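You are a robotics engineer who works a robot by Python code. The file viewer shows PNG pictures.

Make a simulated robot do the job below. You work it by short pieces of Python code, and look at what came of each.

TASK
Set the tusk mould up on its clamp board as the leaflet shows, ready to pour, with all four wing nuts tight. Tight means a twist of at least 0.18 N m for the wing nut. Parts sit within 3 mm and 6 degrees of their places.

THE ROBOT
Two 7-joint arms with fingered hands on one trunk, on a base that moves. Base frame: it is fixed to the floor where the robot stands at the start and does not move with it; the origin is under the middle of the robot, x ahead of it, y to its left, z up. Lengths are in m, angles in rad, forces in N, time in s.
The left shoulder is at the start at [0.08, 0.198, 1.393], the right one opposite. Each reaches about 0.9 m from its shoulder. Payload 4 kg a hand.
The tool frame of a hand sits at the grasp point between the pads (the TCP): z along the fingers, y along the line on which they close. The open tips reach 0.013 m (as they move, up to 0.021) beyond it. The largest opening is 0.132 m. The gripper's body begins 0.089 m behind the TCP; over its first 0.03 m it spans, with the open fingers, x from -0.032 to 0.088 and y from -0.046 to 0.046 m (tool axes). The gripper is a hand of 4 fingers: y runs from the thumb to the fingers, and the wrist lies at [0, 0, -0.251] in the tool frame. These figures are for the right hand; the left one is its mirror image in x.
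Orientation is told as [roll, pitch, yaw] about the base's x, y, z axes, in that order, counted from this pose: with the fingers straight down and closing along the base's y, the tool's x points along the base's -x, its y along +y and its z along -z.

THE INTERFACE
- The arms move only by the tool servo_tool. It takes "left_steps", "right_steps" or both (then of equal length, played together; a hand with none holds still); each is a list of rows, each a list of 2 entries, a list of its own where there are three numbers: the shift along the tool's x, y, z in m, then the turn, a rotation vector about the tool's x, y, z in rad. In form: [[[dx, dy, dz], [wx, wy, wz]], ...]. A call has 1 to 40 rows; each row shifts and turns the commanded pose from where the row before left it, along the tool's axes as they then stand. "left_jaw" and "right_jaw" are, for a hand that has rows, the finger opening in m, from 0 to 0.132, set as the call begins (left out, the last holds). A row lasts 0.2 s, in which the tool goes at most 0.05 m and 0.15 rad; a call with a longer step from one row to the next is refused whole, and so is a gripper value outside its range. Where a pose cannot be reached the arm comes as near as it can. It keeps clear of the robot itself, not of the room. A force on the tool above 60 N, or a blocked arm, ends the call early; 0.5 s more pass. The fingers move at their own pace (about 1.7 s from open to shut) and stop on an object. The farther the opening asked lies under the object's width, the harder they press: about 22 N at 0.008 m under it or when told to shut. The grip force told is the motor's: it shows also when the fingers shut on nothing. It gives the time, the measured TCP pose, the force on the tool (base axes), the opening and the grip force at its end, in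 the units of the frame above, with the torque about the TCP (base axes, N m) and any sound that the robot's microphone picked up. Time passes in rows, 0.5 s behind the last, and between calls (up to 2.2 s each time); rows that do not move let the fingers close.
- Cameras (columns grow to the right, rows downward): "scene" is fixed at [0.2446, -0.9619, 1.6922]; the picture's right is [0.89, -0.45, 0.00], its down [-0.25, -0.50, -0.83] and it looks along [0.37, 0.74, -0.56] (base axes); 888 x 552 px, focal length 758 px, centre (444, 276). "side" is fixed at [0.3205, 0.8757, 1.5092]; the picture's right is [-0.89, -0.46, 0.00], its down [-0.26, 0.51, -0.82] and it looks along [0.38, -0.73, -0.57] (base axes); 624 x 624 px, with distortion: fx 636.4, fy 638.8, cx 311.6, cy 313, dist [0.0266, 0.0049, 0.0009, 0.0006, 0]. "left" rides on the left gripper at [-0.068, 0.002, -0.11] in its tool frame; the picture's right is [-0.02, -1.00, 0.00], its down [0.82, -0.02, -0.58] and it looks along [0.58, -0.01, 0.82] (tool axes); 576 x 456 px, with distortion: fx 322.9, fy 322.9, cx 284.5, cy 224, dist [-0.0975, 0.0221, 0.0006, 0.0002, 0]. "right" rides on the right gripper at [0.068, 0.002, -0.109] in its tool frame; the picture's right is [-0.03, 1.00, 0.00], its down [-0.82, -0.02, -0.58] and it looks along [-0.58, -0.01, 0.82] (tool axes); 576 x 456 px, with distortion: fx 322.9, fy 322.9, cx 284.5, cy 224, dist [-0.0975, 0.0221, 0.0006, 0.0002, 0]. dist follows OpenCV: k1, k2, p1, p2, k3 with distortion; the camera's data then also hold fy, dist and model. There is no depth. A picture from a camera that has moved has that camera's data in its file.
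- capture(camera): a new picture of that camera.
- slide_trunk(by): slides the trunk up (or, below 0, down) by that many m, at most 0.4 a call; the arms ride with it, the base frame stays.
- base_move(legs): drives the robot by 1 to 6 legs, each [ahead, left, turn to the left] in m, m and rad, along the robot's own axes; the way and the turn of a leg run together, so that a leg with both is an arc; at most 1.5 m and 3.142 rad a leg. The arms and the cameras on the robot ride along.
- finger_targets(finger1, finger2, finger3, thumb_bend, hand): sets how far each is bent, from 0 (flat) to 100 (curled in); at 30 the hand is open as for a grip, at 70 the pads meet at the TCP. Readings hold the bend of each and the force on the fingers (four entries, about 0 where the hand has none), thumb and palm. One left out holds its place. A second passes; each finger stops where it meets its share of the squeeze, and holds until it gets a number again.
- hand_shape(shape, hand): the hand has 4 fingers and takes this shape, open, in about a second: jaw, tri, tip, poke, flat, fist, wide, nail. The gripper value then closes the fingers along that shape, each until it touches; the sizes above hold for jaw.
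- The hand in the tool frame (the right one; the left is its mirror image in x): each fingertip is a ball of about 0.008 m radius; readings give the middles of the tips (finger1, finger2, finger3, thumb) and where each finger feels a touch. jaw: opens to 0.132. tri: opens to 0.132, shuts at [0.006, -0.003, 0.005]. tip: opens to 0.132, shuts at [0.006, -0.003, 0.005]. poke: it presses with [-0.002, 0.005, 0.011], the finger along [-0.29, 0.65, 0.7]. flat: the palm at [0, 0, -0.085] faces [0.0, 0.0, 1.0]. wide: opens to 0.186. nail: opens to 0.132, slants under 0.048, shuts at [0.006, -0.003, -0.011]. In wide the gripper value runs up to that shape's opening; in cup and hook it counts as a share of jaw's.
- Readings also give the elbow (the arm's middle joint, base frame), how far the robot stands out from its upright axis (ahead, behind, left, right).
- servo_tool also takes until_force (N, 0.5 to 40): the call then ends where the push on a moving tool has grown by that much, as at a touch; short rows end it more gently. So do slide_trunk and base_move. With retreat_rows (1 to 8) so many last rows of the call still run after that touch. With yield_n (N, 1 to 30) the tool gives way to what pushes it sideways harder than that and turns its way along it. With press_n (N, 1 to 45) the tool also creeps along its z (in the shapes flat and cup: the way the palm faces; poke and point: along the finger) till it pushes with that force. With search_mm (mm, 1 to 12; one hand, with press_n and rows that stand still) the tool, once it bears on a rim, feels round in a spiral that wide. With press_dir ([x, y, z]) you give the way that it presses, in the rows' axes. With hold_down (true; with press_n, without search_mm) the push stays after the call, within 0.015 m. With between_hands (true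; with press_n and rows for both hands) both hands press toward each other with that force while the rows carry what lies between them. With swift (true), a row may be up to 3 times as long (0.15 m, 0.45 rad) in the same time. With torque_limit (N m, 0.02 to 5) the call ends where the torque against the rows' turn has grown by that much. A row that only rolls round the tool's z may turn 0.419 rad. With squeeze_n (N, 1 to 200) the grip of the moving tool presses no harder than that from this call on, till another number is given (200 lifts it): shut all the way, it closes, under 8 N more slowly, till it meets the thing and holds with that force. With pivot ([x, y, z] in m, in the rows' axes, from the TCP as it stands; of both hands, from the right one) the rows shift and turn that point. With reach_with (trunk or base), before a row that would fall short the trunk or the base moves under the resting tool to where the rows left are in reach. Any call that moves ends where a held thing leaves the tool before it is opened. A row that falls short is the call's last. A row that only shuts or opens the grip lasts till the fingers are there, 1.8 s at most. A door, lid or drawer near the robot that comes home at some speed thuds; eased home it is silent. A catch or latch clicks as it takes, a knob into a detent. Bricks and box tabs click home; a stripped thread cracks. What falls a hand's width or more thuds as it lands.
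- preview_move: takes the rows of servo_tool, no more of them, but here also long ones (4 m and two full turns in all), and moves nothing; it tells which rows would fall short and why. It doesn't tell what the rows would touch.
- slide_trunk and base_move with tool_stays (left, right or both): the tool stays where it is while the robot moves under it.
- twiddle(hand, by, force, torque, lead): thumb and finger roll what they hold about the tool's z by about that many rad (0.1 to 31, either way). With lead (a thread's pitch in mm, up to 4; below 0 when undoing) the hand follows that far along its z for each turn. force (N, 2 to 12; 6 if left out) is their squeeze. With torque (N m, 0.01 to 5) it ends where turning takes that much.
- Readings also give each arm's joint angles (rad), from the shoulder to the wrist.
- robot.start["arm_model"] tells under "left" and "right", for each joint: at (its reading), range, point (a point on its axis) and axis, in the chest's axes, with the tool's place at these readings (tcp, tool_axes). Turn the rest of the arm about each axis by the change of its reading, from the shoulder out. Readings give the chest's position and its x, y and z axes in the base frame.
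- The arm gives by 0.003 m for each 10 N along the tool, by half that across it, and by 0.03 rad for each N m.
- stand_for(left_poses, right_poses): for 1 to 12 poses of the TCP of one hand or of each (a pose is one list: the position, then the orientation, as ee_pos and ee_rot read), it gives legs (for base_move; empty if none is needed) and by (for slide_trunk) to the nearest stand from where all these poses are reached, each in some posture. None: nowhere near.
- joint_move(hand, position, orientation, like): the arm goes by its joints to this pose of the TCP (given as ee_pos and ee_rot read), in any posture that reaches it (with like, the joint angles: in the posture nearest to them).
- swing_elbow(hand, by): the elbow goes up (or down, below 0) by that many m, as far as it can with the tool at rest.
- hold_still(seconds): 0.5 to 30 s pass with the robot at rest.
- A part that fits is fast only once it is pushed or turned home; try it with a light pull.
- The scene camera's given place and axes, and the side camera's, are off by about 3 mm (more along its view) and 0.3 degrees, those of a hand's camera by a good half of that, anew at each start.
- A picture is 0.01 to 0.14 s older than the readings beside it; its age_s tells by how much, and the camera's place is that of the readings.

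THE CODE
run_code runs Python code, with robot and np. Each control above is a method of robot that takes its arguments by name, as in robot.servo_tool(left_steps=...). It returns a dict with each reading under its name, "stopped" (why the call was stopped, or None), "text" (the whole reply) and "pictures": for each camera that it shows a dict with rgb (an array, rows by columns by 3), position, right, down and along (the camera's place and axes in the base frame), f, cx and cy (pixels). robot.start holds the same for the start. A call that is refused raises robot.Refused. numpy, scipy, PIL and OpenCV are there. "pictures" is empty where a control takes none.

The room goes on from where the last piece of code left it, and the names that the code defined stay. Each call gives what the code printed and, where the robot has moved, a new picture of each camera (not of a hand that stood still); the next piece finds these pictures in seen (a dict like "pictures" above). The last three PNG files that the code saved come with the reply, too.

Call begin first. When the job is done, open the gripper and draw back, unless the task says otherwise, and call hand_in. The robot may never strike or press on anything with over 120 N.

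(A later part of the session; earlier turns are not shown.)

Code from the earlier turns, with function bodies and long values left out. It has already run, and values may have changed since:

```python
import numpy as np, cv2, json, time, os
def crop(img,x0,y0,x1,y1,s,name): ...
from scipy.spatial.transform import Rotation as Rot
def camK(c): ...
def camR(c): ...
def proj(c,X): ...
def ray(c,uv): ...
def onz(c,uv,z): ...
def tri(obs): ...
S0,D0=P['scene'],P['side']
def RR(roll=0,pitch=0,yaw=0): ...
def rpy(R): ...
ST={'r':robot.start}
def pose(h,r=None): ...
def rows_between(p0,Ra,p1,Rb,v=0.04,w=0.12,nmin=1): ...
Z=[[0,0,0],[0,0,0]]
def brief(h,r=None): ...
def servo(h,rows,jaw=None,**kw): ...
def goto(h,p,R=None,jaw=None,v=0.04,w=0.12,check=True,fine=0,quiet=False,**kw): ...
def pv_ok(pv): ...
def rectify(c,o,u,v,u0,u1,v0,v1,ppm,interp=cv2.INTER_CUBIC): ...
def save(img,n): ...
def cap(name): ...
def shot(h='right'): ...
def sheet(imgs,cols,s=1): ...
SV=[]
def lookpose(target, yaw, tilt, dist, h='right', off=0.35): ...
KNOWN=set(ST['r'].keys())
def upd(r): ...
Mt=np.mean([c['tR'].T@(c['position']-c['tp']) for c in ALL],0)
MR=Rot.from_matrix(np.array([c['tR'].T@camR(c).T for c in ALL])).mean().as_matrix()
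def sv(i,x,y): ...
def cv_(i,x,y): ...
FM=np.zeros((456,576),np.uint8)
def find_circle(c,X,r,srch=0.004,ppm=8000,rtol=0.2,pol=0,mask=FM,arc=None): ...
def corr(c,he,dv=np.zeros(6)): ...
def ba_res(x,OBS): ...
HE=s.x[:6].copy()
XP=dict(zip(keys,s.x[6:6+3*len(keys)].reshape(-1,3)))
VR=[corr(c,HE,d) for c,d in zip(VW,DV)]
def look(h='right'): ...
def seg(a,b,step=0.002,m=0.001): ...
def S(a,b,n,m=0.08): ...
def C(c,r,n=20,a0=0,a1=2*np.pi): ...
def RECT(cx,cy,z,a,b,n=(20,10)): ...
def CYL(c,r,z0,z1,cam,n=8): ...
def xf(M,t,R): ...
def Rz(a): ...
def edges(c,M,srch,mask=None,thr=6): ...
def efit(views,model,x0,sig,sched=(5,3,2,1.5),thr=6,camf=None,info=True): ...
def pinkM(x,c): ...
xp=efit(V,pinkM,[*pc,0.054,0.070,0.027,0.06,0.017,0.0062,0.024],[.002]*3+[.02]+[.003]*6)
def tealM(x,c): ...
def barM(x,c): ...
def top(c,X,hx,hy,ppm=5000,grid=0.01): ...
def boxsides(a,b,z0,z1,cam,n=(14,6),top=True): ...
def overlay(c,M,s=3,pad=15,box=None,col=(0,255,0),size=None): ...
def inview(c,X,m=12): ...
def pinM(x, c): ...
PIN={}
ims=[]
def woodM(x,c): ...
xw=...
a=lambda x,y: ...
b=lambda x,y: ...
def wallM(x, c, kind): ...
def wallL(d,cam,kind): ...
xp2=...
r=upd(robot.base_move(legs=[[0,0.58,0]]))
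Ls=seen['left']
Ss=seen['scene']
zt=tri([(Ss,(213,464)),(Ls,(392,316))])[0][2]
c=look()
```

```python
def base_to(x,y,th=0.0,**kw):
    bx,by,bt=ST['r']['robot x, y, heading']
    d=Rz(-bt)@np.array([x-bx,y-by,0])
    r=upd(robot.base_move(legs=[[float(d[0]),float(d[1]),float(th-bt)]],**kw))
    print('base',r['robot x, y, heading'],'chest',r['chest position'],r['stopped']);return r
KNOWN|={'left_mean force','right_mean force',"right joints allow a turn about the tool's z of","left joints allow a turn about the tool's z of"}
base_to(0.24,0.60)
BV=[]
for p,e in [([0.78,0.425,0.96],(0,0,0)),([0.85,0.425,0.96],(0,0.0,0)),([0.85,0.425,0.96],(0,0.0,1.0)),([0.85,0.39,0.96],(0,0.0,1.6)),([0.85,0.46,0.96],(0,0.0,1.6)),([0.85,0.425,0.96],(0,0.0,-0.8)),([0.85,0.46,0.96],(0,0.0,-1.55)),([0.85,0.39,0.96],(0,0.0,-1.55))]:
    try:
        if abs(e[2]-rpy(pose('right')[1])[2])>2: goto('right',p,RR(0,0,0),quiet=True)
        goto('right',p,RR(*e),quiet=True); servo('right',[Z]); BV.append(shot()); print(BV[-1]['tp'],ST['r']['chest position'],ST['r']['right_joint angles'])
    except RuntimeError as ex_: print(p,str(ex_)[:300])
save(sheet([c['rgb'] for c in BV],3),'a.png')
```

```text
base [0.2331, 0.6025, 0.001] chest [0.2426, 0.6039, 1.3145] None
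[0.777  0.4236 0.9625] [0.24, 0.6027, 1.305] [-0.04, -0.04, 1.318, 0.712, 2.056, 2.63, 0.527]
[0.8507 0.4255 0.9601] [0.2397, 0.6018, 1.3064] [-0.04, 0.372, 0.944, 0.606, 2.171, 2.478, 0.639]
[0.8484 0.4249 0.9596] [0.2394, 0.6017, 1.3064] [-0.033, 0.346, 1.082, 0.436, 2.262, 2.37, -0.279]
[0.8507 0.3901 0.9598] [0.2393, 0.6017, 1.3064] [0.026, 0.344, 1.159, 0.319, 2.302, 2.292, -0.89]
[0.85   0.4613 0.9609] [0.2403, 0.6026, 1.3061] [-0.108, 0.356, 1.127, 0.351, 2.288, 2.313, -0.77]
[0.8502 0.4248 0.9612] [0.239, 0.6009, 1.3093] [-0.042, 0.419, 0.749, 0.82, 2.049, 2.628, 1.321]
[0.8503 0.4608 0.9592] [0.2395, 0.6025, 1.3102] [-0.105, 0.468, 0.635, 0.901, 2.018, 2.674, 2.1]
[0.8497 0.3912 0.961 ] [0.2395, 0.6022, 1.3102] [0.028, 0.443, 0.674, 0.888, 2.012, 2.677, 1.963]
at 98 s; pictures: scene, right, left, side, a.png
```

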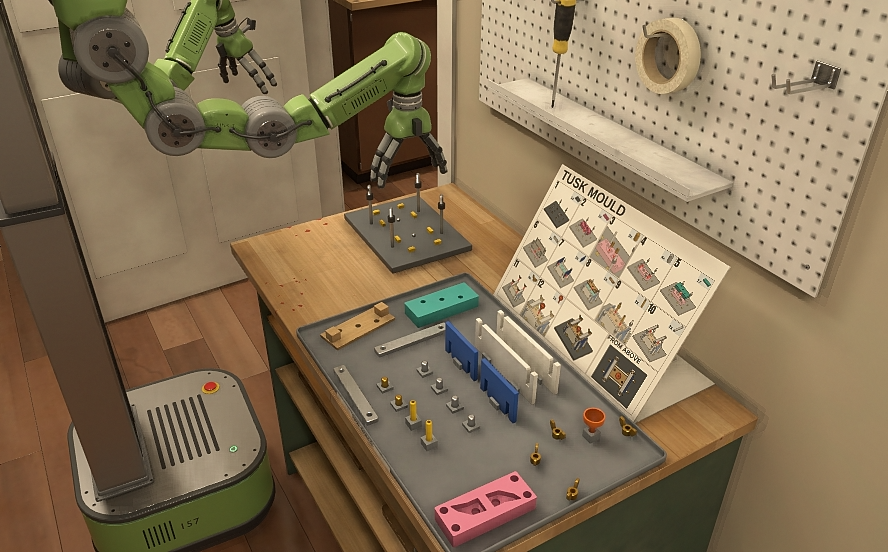

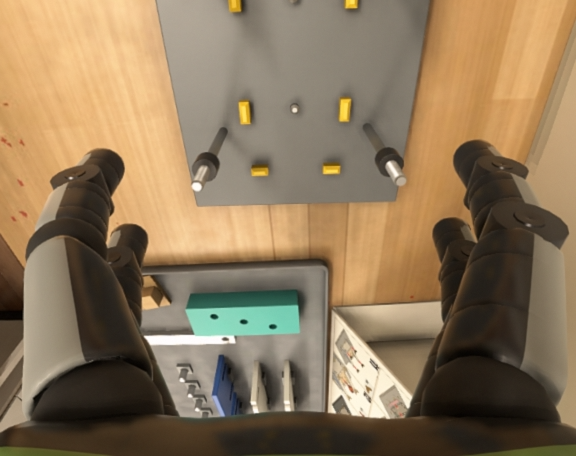

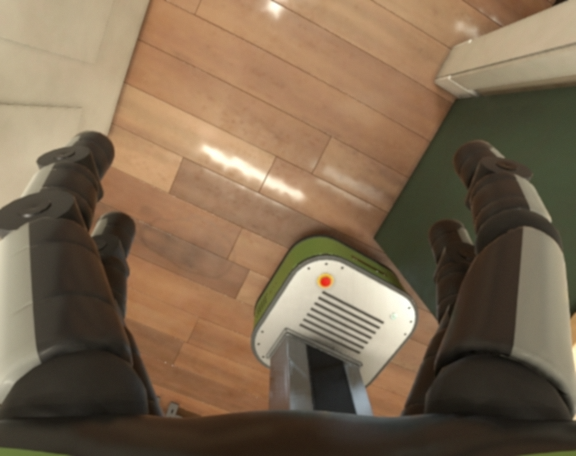

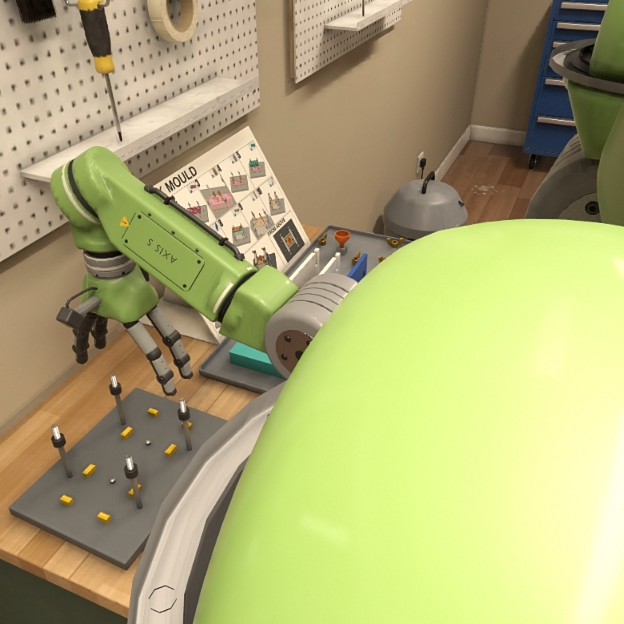

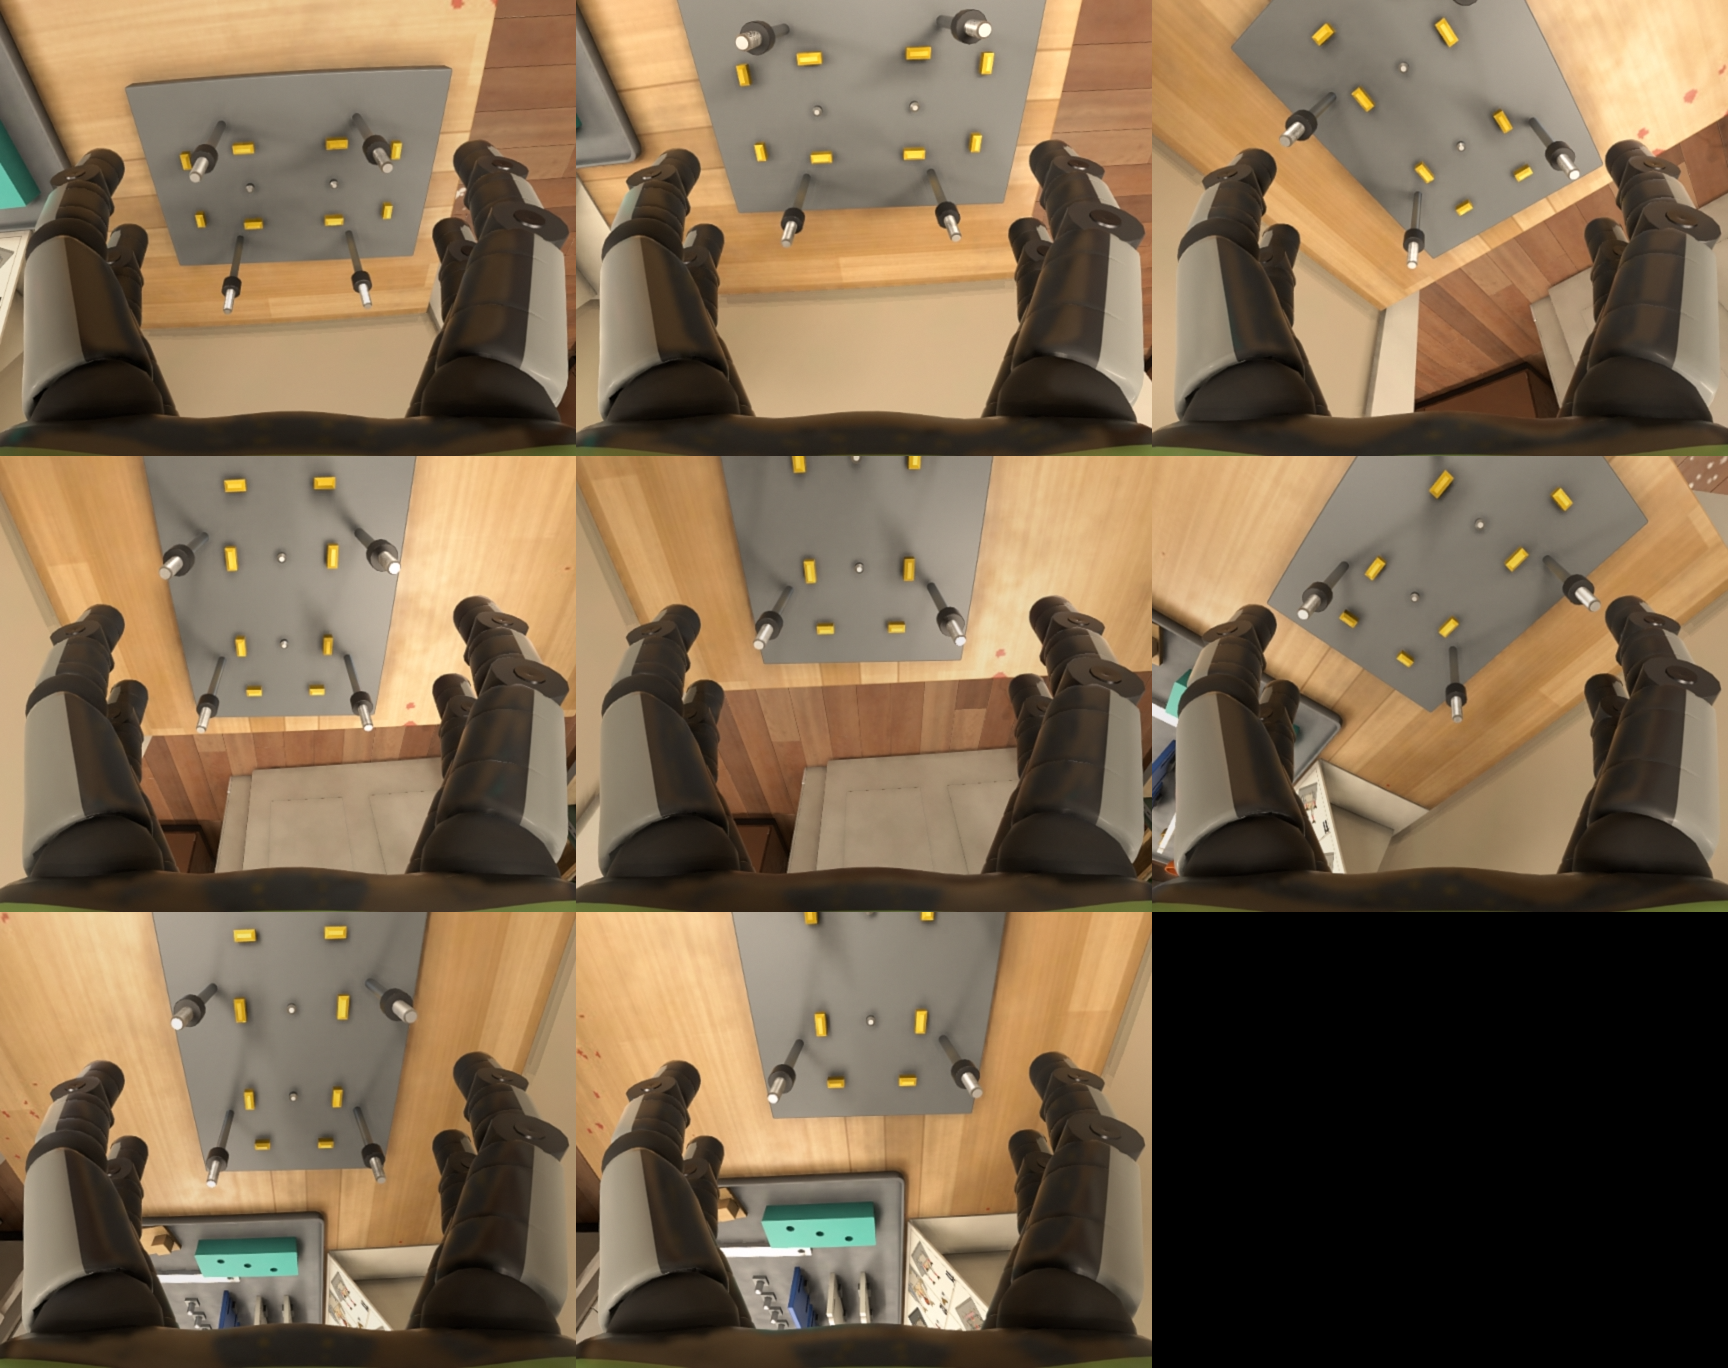

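```python
BC=[corr(c,HE) for c in BV]
bv=lambda i,x,y:(BC[i],(x-576*(i%3),y-456*(i//3)))
for n,o in [('post nr',[bv(0,194,177),bv(1,741,43),bv(3,394,568),bv(7,773,1098)]),('post nl',[bv(0,387,168),bv(1,985,30),bv(6,177,1024),bv(4,961,640)]),('post fr',[bv(0,228,308),bv(1,786,243),bv(3,165,573),bv(7,977,1092)]),('post fl',[bv(0,368,303),bv(1,956,237),bv(6,411,1016),bv(4,758,644)]),
 ('stud r',[bv(1,817,111),bv(3,281,558),bv(7,871,1021)]),('stud l',[bv(1,915,106),bv(4,859,568),bv(6,291,1009)]),('lug',[bv(1,809,59),bv(3,333,557),bv(7,820,1025)]),('endlug',[bv(1,742,75),bv(3,324,483),bv(7,835,1084)]),('corner',[bv(0,127,86),bv(7,773,1118)]),('corner',[bv(0,452,69),bv(4,961,660)]),('corner',[bv(0,180,265),bv(1,739,212),bv(7,972,1113)])]:
    print(n,*tri(o))
def crop2(c,X,w,size=400):
    u,v=proj(c,X)[0];M=np.float32([[size/w,0,-(u-w/2)*size/w],[0,size/w,-(v-w/2)*size/w]])
    return cv2.warpAffine(c['rgb'],M,(size,size),flags=cv2.INTER_CUBIC)
save(sheet([crop2(BC[3],[0.792,0.368,0.87],70),crop2(BC[0],[0.79,0.485,0.87],70),crop2(BC[0],[0.915,0.37,0.87],70),crop2(BC[3],[0.853,0.385,0.795],40),crop2(BC[3],[0.812,0.385,0.795],40),crop2(BC[3],[0.82,0.33,0.795],40)],3),'a.png')
```

```text
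post nr [0.794  0.3674 0.8976] [0.3, 2.3, 1.2, 1.3]
post nl [0.7908 0.4831 0.8975] [0.5, 1.7, 1.2, 0.2]
post fr [0.918  0.3711 0.8955] [1.4, 1.7, 1.8, 1.5]
post fl [0.9153 0.4874 0.8952] [1.3, 0.6, 1.8, 1.3]
stud r [0.8554 0.3872 0.8023] [1.5, 0.8, 1.0]
stud l [0.8531 0.4671 0.8011] [1.2, 0.9, 0.7]
lug [0.8142 0.3852 0.8066] [0.9, 0.5, 0.8]
endlug [0.8242 0.3321 0.8065] [1.6, 1.2, 0.5]
corner [0.759  0.291  0.7958] [1.5, 1.2]
corner [0.7517 0.5579 0.7984] [0.1, 0.1]
corner [0.9587 0.2947 0.7943] [0.6, 1.3, 0.7]
at 98 s; pictures: a.png
```

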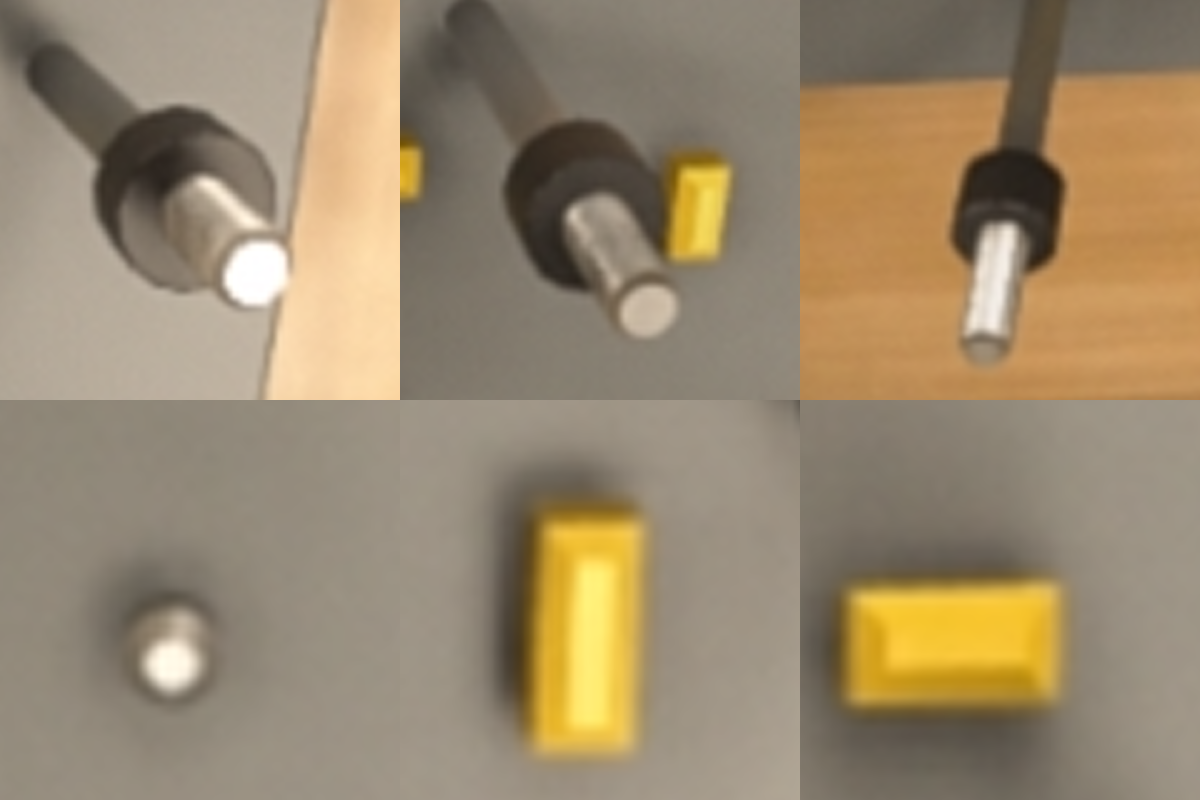

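```python
def dcam(c,d):
    # small correction in camera position (world) and rotation (world, about the camera)
    o=dict(c);R=Rot.from_rotvec(d[3:]).as_matrix()
    o['position']=c['position']+d[:3]
    for k in('right','down','along'): o[k]=R@c[k]
    return o
def prep(c):
    if '_f' not in c: c['_f']=cv2.GaussianBlur(c['rgb'].astype(np.float32),(0,0),0.5)
    return c
# d: a,b,pu,pv,ztop,rtop,rpost,zc1,zc0,rc, lu,lv,lz,la,lb, eu,ev,ea,eb, su,sz,sr
BD0=np.array([0.135,0.10,0.058,0.062,0.101,0.0028,0.004,0.08,0.07,0.009, 0.04,0.0405,0.005,0.009,0.004, 0.096,0.032,0.004,0.008, 0.04,0.006,0.002])
def boardL(d,cam,parts='opcls'):
    o=[]
    if 'o' in parts: o+=[RECT(0,0,0,d[0],d[1],(24,18))]
    for i in(-1,1):
        for j in(-1,1):
            q=np.array([i*d[2],j*d[3]])
            if 'p' in parts: o+=[C((*q,d[4]),d[5],12),CYL(q,d[6],d[7]+0.004,d[4]-0.002,cam,4)]
            if 'c' in parts:
                an=np.arctan2(cam[1]-q[1],cam[0]-q[0])
                o+=[C((*q,d[7]),d[9],5,an+np.pi/2,an+np.pi*0.8),C((*q,d[7]),d[9],5,an-np.pi*0.8,an-np.pi/2),C((*q,d[8]),d[9],5,an+0.6,an+np.pi/2),C((*q,d[8]),d[9],5,an-np.pi/2,an-0.6),CYL(q,d[6],0.003,0.04,cam,5)]
            if 'l' in parts: o+=[RECT(i*d[10],j*d[11],d[12],d[13],d[14],(4,2)),RECT(i*d[15],j*d[16],d[12],d[17],d[18],(2,4))]
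        if 's' in parts: o+=[C((i*d[19],0,d[20]),d[21],10)]
    return np.vstack(o)
def boardM(x,c,parts='opcls'):
    t=np.array(x[:3]);R=Rot.from_euler('xyz',[x[4],x[5],0]).as_matrix()@Rz(x[3]);return xf(boardL(x[6:28],R.T@(c['position']-t),parts),t,R)
for i,c in enumerate(BC): c['idx']=i;prep(c)
x0=np.r_[0.8545,0.4272,0.7955,1.598,0,0,BD0,np.zeros(6*len(BC))]
sg=np.r_[.002,.002,.002,.01,0,0,np.full(22,.002),np.tile([.0005]*3+[.0013]*3,len(BC))]
t=time.time()
xb=efit(BC,boardM,x0,sg,sched=(5,3,2,1.5),camf=lambda c,y:dcam(c,y[28+6*c['idx']:34+6*c['idx']]),info=False)
print(time.time()-t,ST['fit']);print(xb[:6]);print(xb[6:28]);print(xb[28:].reshape(-1,6)*1e3)
BR=[dcam(c,xb[28+6*i:34+6*i]) for i,c in enumerate(BC)]
save(sheet([overlay(BR[0],boardM(xb,BR[0]),size=900),overlay(BR[3],boardM(xb,BR[3]),size=900)],2),'a.png')
```

```text
80.92799949645996 {'n': np.int64(2578), 'med': np.float64(0.1177466374576907), 'inl': np.float64(0.9383242823894492)}
[0.8547 0.4273 0.7964 1.5997 0.     0.    ]
[0.1347 0.0996 0.0581 0.062  0.1008 0.0029 0.0039 0.0784 0.067  0.0083 0.041  0.041  0.008  0.0091 0.0041 0.0944 0.0325 0.0039 0.0076 0.04   0.0077 0.0019]
[[ 0.1682  0.2577 -0.2217 -0.7267  0.3909  0.1918]
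 [ 0.933   0.6767 -0.2598  0.645  -0.967   0.9659]
 [ 0.0892 -0.0322  0.6074 -1.0789 -2.0898 -1.0677]
 [ 0.2263 -0.6449 -0.1232 -0.2529 -1.8049 -0.9157]
 [-0.5349 -0.4469  0.0744 -0.1623 -1.4275 -1.5084]
 [-0.3845  0.4404  0.1243 -0.0291 -0.3616  1.3307]
 [-0.1636  0.1482 -0.0112  1.336  -0.9063  0.3476]
 [-0.0719 -0.4302 -0.1103  1.6074 -0.9129  0.6687]]
at 98 s; pictures: a.png
```

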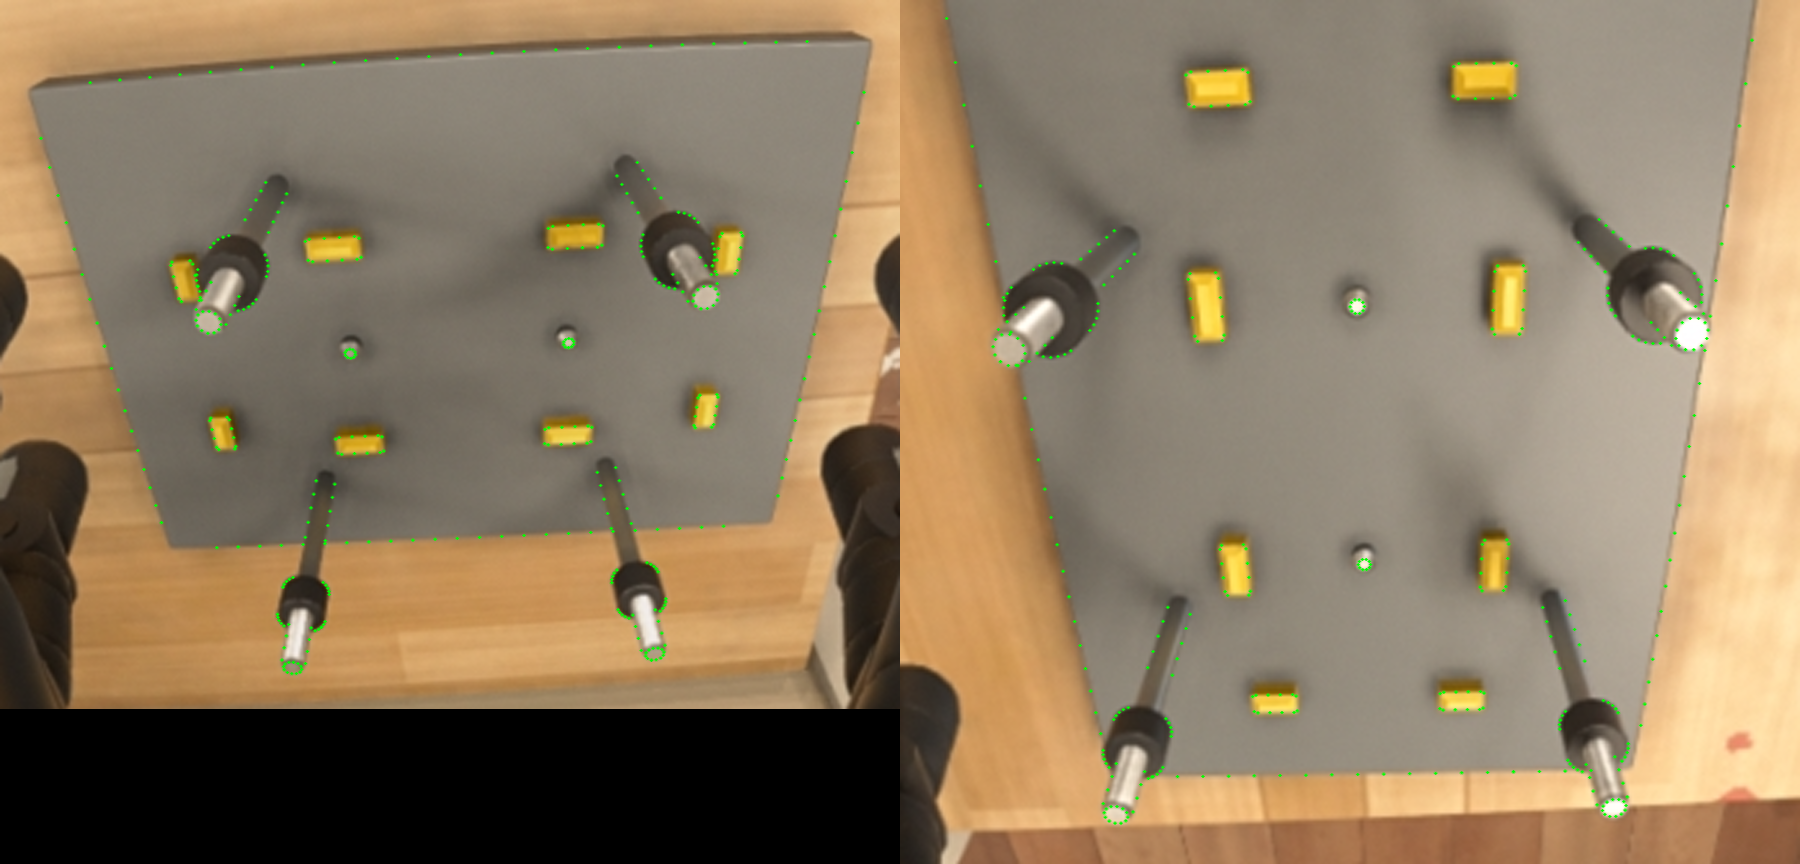

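```python
BP=xb[:6].copy();BD=xb[6:28].copy();Bt=BP[:3].copy();BRm=Rz(BP[3])
def B(u,v,w): return Bt+BRm@np.array([u,v,w])
print('hose',onz(D0,[(545,320),(520,336),(500,300)],0.02),'bucket',onz(SV[0],[(100,120),(60,100),(30,150)],0.15))
goto('right',[0.76,0.40,0.98],RR(0,0,0))
base_to(0.19,-0.05)
SH={};ims=[]
for shp,ws in [('jaw',[0.08,0.056,0.03,0.008]),('tip',[0.06,0.03,0.012,0.0]),('nail',[0.048,0.03,0.02,0.012]),('tri',[0.03,0.012])]:
    upd(robot.hand_shape(shape=shp,hand='right'))
    for w in ws:
        r=servo('right',[Z],w);r=servo('right',[Z]);c=look();SH[shp,w]=(c,np.array(r['right_fingertips']));ims.append(c['rgb'])
        print(shp,w,r['right_grip_width'],r['right_bend'],np.round(np.array(r['right_fingertips'])*1e3,1).tolist())
save(sheet(ims,4,0.7),'a.png')
```

```text
hose [[ 0.4489 -1.4     0.02  ]
 [ 0.5135 -1.2471  0.02  ]
 [ 0.643  -1.4606  0.02  ]] bucket [[ 0.9536 -0.797   0.15  ]
 [ 0.8926 -0.8917  0.15  ]
 [ 1.0274 -1.0452  0.15  ]]
t=100.7 right p=[0.7588 0.3994 0.979 ] rot=[ 0.006 -0.006  0.003] F=[-0.3, -0.6, -0.2] T=[0.01, 0.0, 0.01] w=0.1321 g=0.0 stop=None
base [0.1923, -0.0504, 0.002] chest [0.1957, -0.0472, 1.318] None
jaw 0.08 0.079 [46.0, 46.0, 46.0, 47.0] [[18.6, 47.5, 5.0], [-18.1, 47.6, 5.0], [-17.6, -48.2, 4.3], [18.2, -47.6, 5.2]]
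jaw 0.056 0.0557 [53.0, 53.0, 53.0, 53.0] [[18.2, 35.7, 5.1], [-18.2, 36.1, 5.7], [-18.7, -35.8, 4.7], [18.4, -36.0, 5.5]]
jaw 0.03 0.0305 [61.0, 61.0, 61.0, 61.0] [[18.4, 22.1, 5.0], [-18.6, 21.9, 5.0], [-17.7, -22.4, 5.0], [18.5, -22.9, 5.4]]
jaw 0.008 0.0079 [68.0, 68.0, 68.0, 68.0] [[17.9, 13.0, 6.2], [-17.6, 12.3, 5.1], [-17.7, -11.9, 5.0], [18.2, -12.5, 5.0]]
tip 0.06 0.0598 [52.0, 52.0, 52.0, 52.0] [[17.8, 38.0, 5.0], [-18.1, 37.3, 4.1], [-18.8, -37.8, 4.8], [17.9, -37.6, 4.3]]
tip 0.03 0.0306 [61.0, 61.0, 61.0, 60.0] [[18.1, 23.2, 4.8], [-17.9, 22.1, 4.7], [-18.8, -21.9, 4.5], [17.7, -22.8, 5.0]]
tip 0.012 0.0112 [67.0, 67.0, 67.0, 67.0] [[17.8, 14.4, 5.1], [-18.1, 13.2, 5.2], [-18.1, -13.5, 5.0], [18.1, -13.1, 5.9]]
tip 0.0 0.0001 [71.0, 71.0, 71.0, 70.0] [[18.4, 6.4, 4.9], [-17.8, 5.3, 5.4], [-18.0, -5.7, 4.8], [18.1, -4.1, 4.8]]
nail 0.048 0.0487 [59.0, 59.0, 59.0, 41.0] [[17.5, 32.3, -11.0], [-18.5, 31.5, -11.4], [-18.3, -32.2, -10.6], [17.4, -31.9, -9.9]]
nail 0.03 0.0292 [66.0, 66.0, 66.0, 50.0] [[18.0, 21.9, -11.0], [-18.1, 22.0, -10.6], [-18.0, -22.9, -10.6], [18.1, -22.4, -10.5]]
nail 0.02 0.0196 [70.0, 70.0, 70.0, 54.0] [[17.9, 18.8, -10.9], [-17.9, 17.5, -12.0], [-18.1, -18.1, -11.3], [17.9, -17.9, -10.0]]
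nail 0.012 0.0117 [72.0, 72.0, 72.0, 57.0] [[18.6, 13.8, -11.2], [-17.8, 13.8, -10.8], [-17.4, -11.8, -11.2], [17.6, -14.2, -10.1]]
tri 0.03 0.0285 [61.0, 61.0, 61.0, 61.0] [[17.9, 22.8, 6.5], [-18.6, 22.6, 5.2], [-17.7, -21.8, 6.2], [18.3, -22.8, 5.4]]
tri 0.012 0.0121 [67.0, 67.0, 67.0, 66.0] [[17.5, 13.6, 5.3], [-18.0, 13.9, 5.7], [-17.7, -13.1, 5.2], [17.9, -13.7, 4.7]]
at 134 s; pictures: scene, right, left, side, a.png
```

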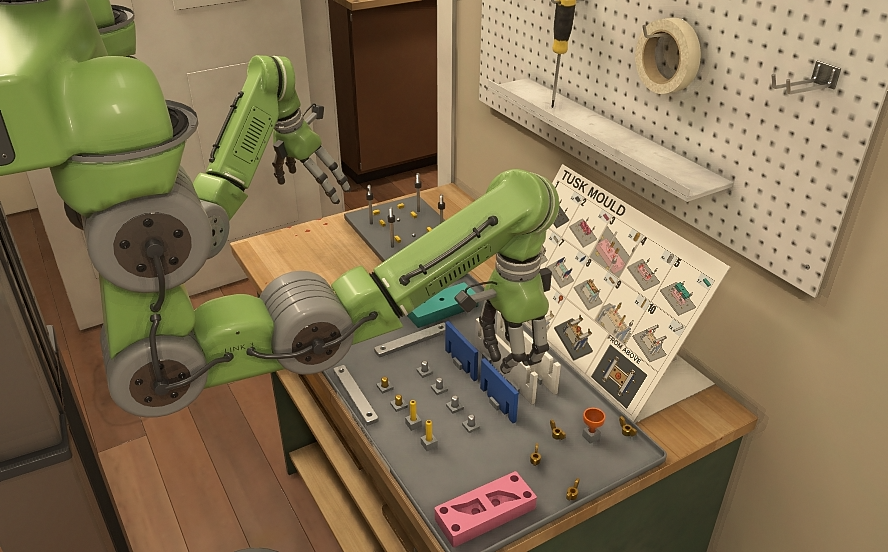

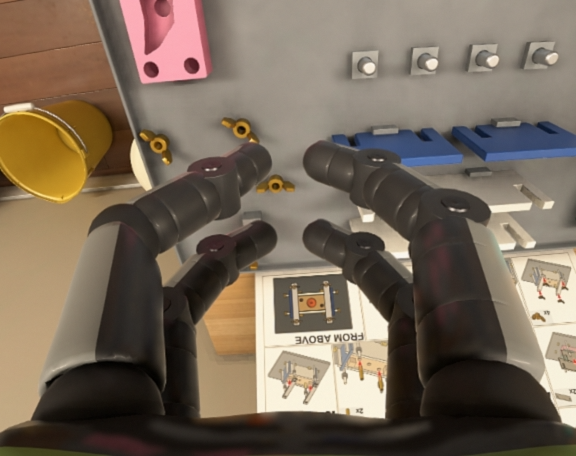

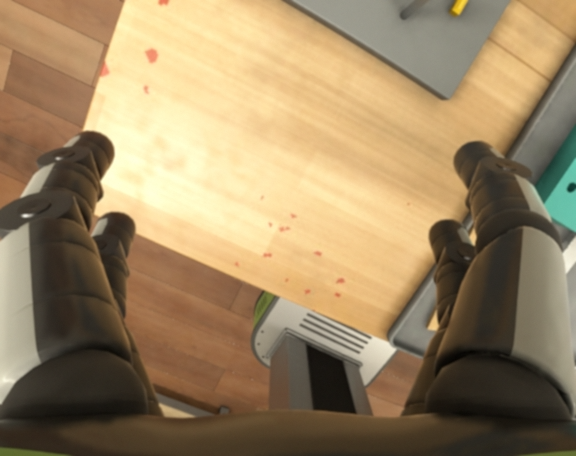

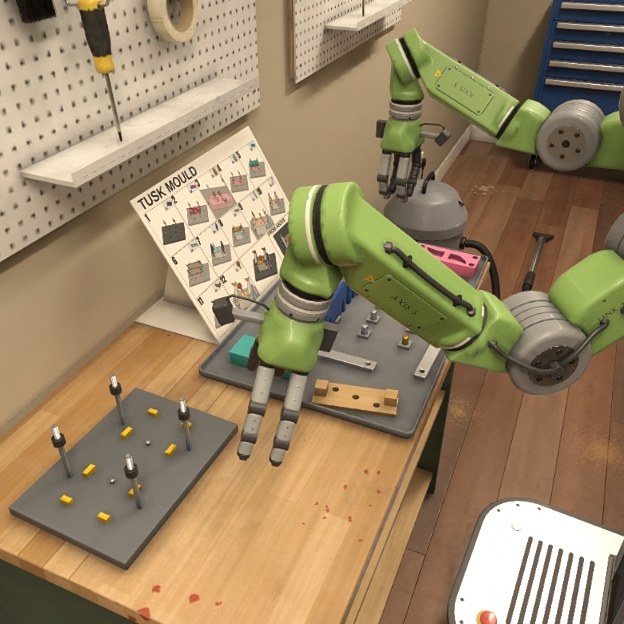

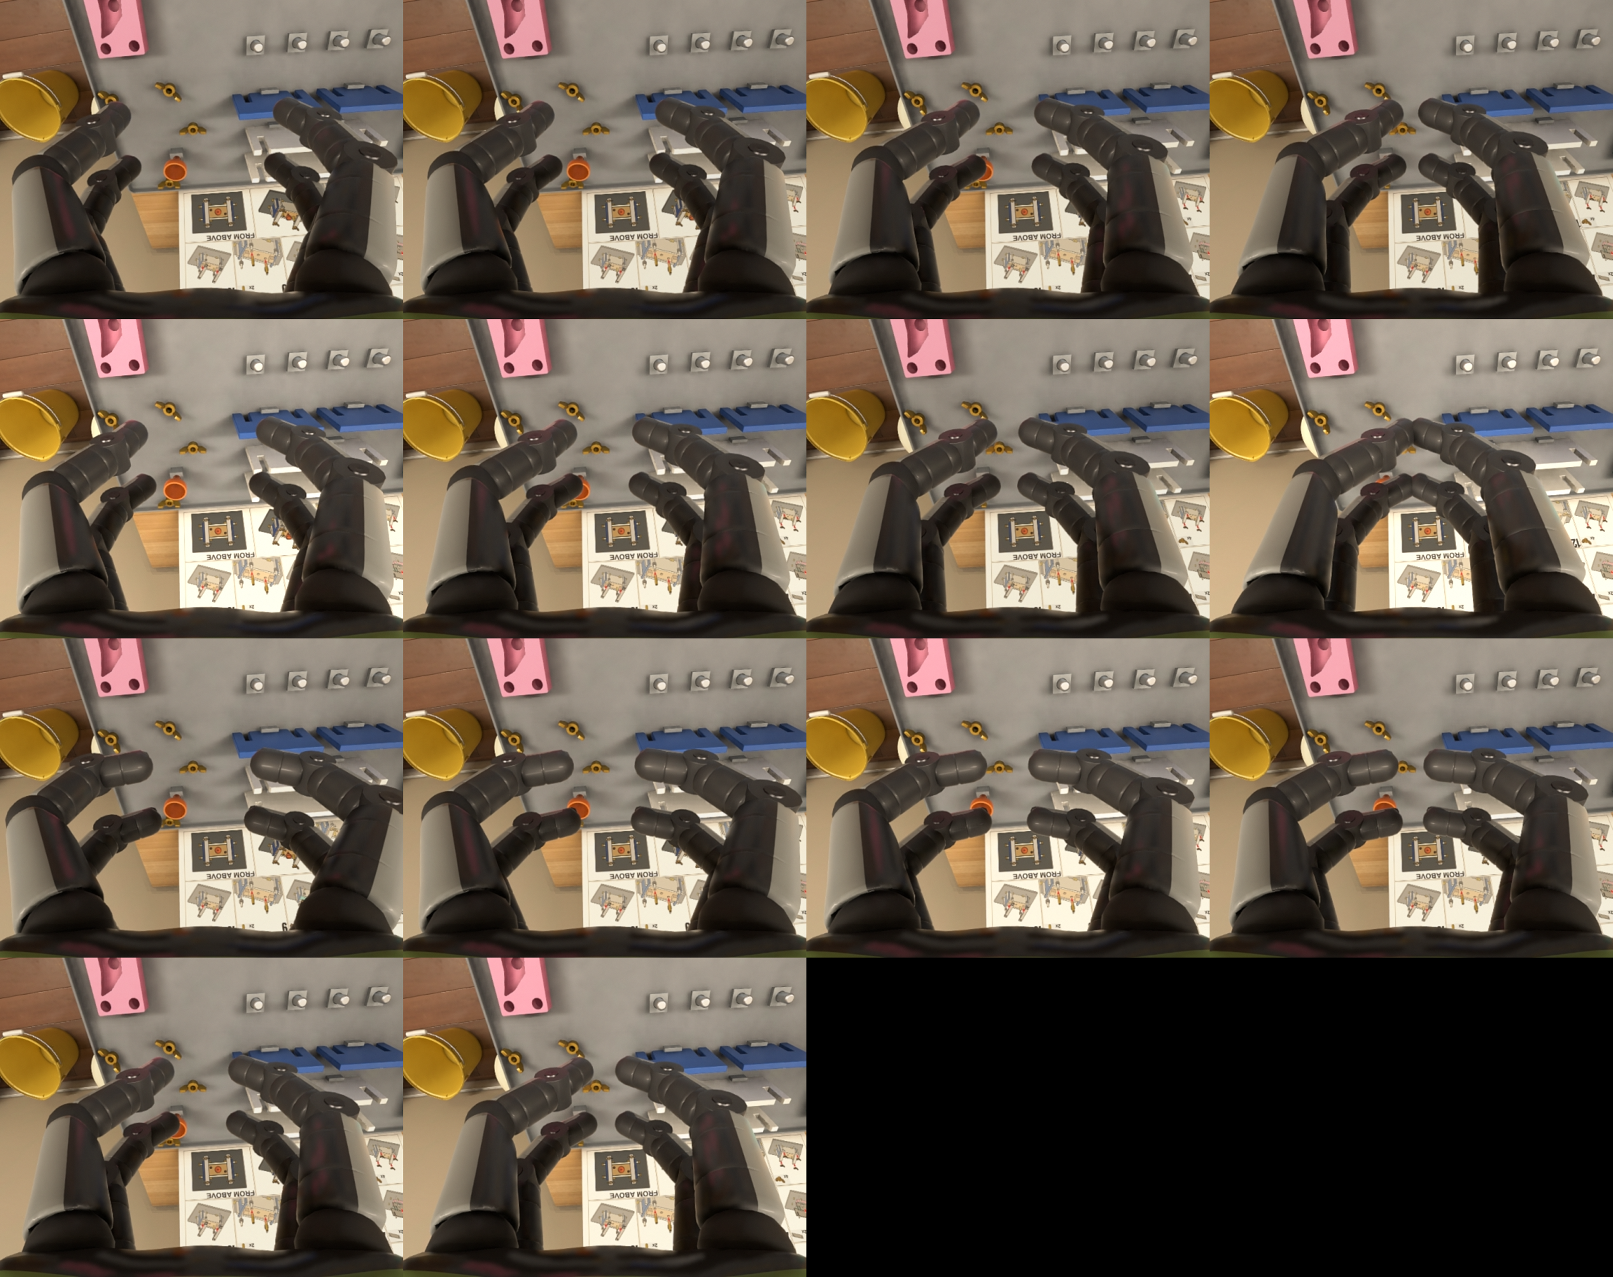

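```python
def mkmask(c):
    g=cv2.GaussianBlur(c['rgb'],(0,0),1.5).astype(int);d=((g.max(2)<105)&(g[...,2]-g[...,0]<12)).astype(np.uint8)
    d=cv2.morphologyEx(d,cv2.MORPH_OPEN,np.ones((7,7),np.uint8));d[:135]=0
    n,l=cv2.connectedComponents(d);m=(l==l[440,288]).astype(np.uint8)
    m=cv2.morphologyEx(m,cv2.MORPH_CLOSE,np.ones((9,9),np.uint8))
    for y in range(215,456):
        xs=np.nonzero(m[y])[0]
        if len(xs): m[y,max(0,xs[0]-45):xs[0]]=1; m[y,xs[-1]:xs[-1]+45]=1
    return cv2.dilate(m,np.ones((9,9),np.uint8))
MK={w:mkmask(c) for (s_,w),(c,_) in SH.items() if s_ in('jaw','tip')};MK[0.132]=FM
def look(h='right'):
    c=prep(corr(shot(h),HE));w=ST['r']['right_grip_width'];ks=sorted(MK,key=lambda k:abs(k-w))
    c['mask']=MK[ks[0]] if abs(ks[0]-w)<0.004 else MK[ks[0]]|MK[ks[1]]
    # tool pose consistent with this camera pose
    return c
CT_t=Mt+HE[:3];CT_R=Rot.from_rotvec(HE[3:]).as_matrix()@MR   # camera in tool frame
def toolpose(c):
    R=camR(c).T@CT_R.T; return c['position']-R@CT_t,R
upd(robot.hand_shape(shape='jaw',hand='right'))
goto('right',[0.64,-0.345,0.95],RR(0,0,0.033),jaw=0.08)
goto('right',[0.63,-0.348,0.88],RR(0,0,0.033),v=0.02);servo('right',[Z])
c=look()
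xq=efit([c],pinkM,xp2,[.003,.003,0.001,.05]+[0]*6,sched=(5,3,2,1.5))
def cavM(x,c):
    t=xp[:3];R=Rz(xp[3]);return xf(np.vstack([C((i*x[0],i*x[1],x[2]),x[3],24) for i in(-1,1)]),t,R)
xc=efit([VR[i] for i in(2,9,13,14,16,17,19)],cavM,[0.017,0,-0.009,0.0062],[.002]*4,sched=(4,3,2,1.5))
save(sheet([overlay(c,pinkM(xq,c),box=(100,0,480,330),s=2),overlay(VR[17],cavM(xc,VR[17]),size=700,pad=30)],2),'a.png')
print(onz(c,[(150,20),(160,100)],0.795))
```

```text
t=136.6 right p=[ 0.6411 -0.3457  0.9488] rot=[0.    0.001 0.031] F=[0.8, -0.9, -0.8] T=[-0.01, 0.01, 0.01] w=0.0817 g=0.0 stop=None
t=137.9 right p=[ 0.6294 -0.3485  0.881 ] rot=[0.    0.    0.035] F=[0.7, 0.1, 0.7] T=[-0.05, 0.01, 0.0] w=0.0805 g=0.0 stop=None
  fit n=130 med=0.10 inl=1.00 [ 0.6258 -0.3488  0.8099  0.0356  0.07    0.028   0.0599  0.017   0.0062  0.0248]
  fit n=335 med=0.11 inl=0.97 [ 0.017   0.     -0.0101  0.0063]
[[ 0.5655 -0.4227  0.795 ]
 [ 0.6081 -0.4248  0.795 ]]
at 138 s; pictures: scene, right, side, a.png
```

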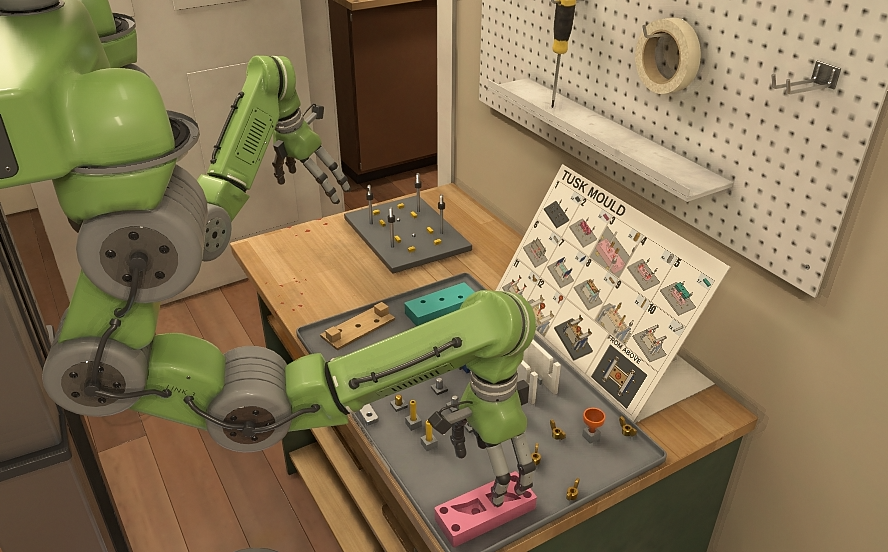

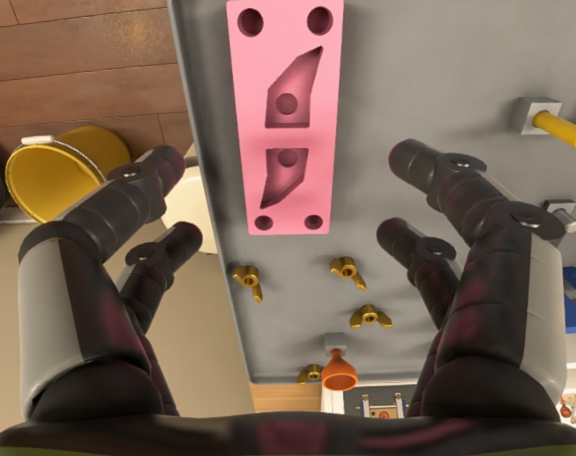

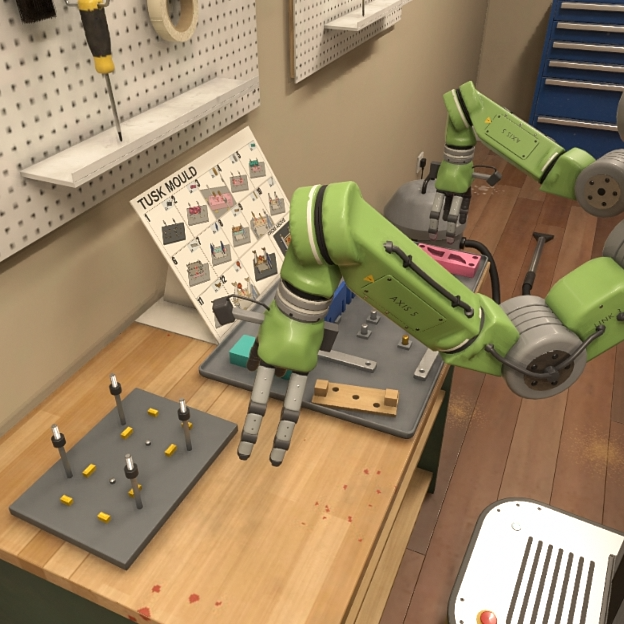

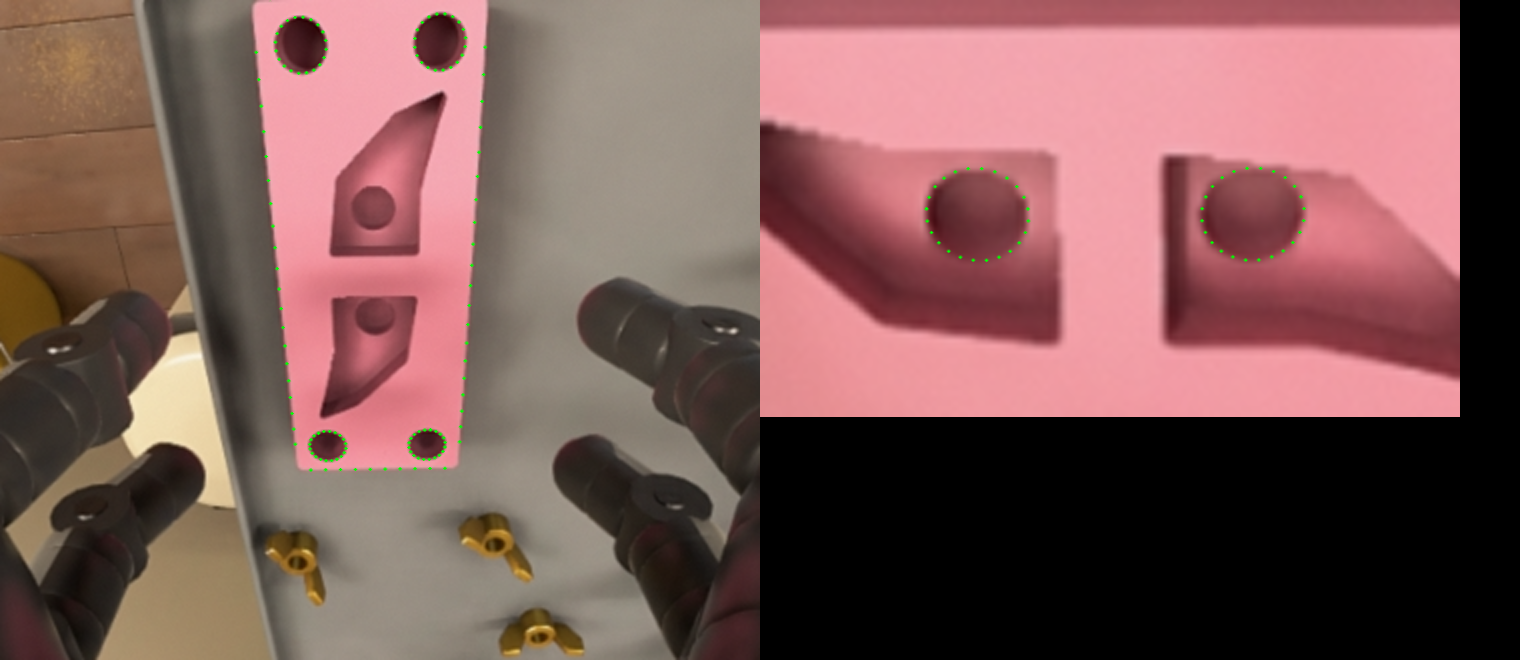

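```python
def mv(c,p,R=None,v=0.02,w=0.1,jaw=None,settle=1,**kw):
    p0,Ra=toolpose(c) if isinstance(c,dict) else c
    rows=rows_between(p0,Ra,p,Ra if R is None else R,v,w)
    return servo('right',rows+[Z]*(settle if 'until_force' not in kw else 0),jaw,**kw)
def wmove(d,v=0.01,jaw=None,settle=0,**kw):
    p0,Ra=pose('right');r=servo('right',rows_between(p0,Ra,p0+np.array(d),Ra,v)+[Z]*settle,jaw,**kw);return r
def fing(r=None):
    r=r or ST['r'];print('   fingers',r['right_finger forces'],np.round(np.array(r['right_fingertips'])*1e3,1).tolist())
Rg=RR(0,0,xq[3])
mv(c,[xq[0],xq[1],0.835],Rg,v=0.015,jaw=0.068);c=look()
xq=efit([c],pinkM,xq,[.002,.002,0.001,.02]+[0]*6,sched=(4,3,2,1.5));print(toolpose(c)[0])
r=mv(c,[xq[0],xq[1],xq[2]-0.004],RR(0,0,xq[3]),v=0.006,until_force=5);brief('right')
c=look();xq=efit([c],pinkM,xq,[.002,.002,0.001,.02]+[0]*6,sched=(4,3,2,1.5));print(toolpose(c)[0],rpy(toolpose(c)[1]))
r=servo('right',[Z],0.04,squeeze_n=16);r=servo('right',[Z,Z]);brief('right');fing()
```

```text
fit n=140 med=0.12 inl=0.98 [ 0.6258 -0.3487  0.8095  0.0365  0.07    0.028   0.0599  0.017   0.0062  0.0248]
[ 0.6257 -0.3493  0.8347]
t=141.1 right p=[ 0.6265 -0.3483  0.8057] rot=[-0.001  0.001  0.035] F=[-0.2, 0.1, 0.5] T=[-0.02, -0.03, 0.01] w=0.0672 g=0.1 stop=None
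  fit n=128 med=0.12 inl=0.87 [ 0.6267 -0.3483  0.809   0.0367  0.07    0.028   0.0599  0.017   0.0062  0.0248]
[ 0.6265 -0.3482  0.8056] [-0.0004 -0.      0.0347]
  >> {'right_touch': [[0.0181, 0.0278, 0.0043], [-0.0179, 0.0274, 0.0049], [-0.0173, -0.0279, 0.0047], [0.0185, -0.0286, 0.005]]}
  >> {'right_touch': [[0.0178, 0.0278, 0.0043], [-0.0179, 0.0281, 0.005], [-0.0177, -0.0282, 0.005], [0.0181, -0.0282, 0.0044]]}
t=142.6 right p=[ 0.6257 -0.348   0.8047] rot=[0.003 0.    0.035] F=[0.3, -0.2, -0.3] T=[-0.04, 0.02, 0.03] w=0.0516 g=15.8 stop=None
   fingers [12.7, 12.8, 12.7, 0.1, 12.6, 0.0] [[18.2, 33.1, 4.7], [-17.9, 32.9, 5.0], [-18.2, -32.6, 5.7], [18.1, -31.8, 4.9]]
at 143 s; pictures: scene, right, side
```

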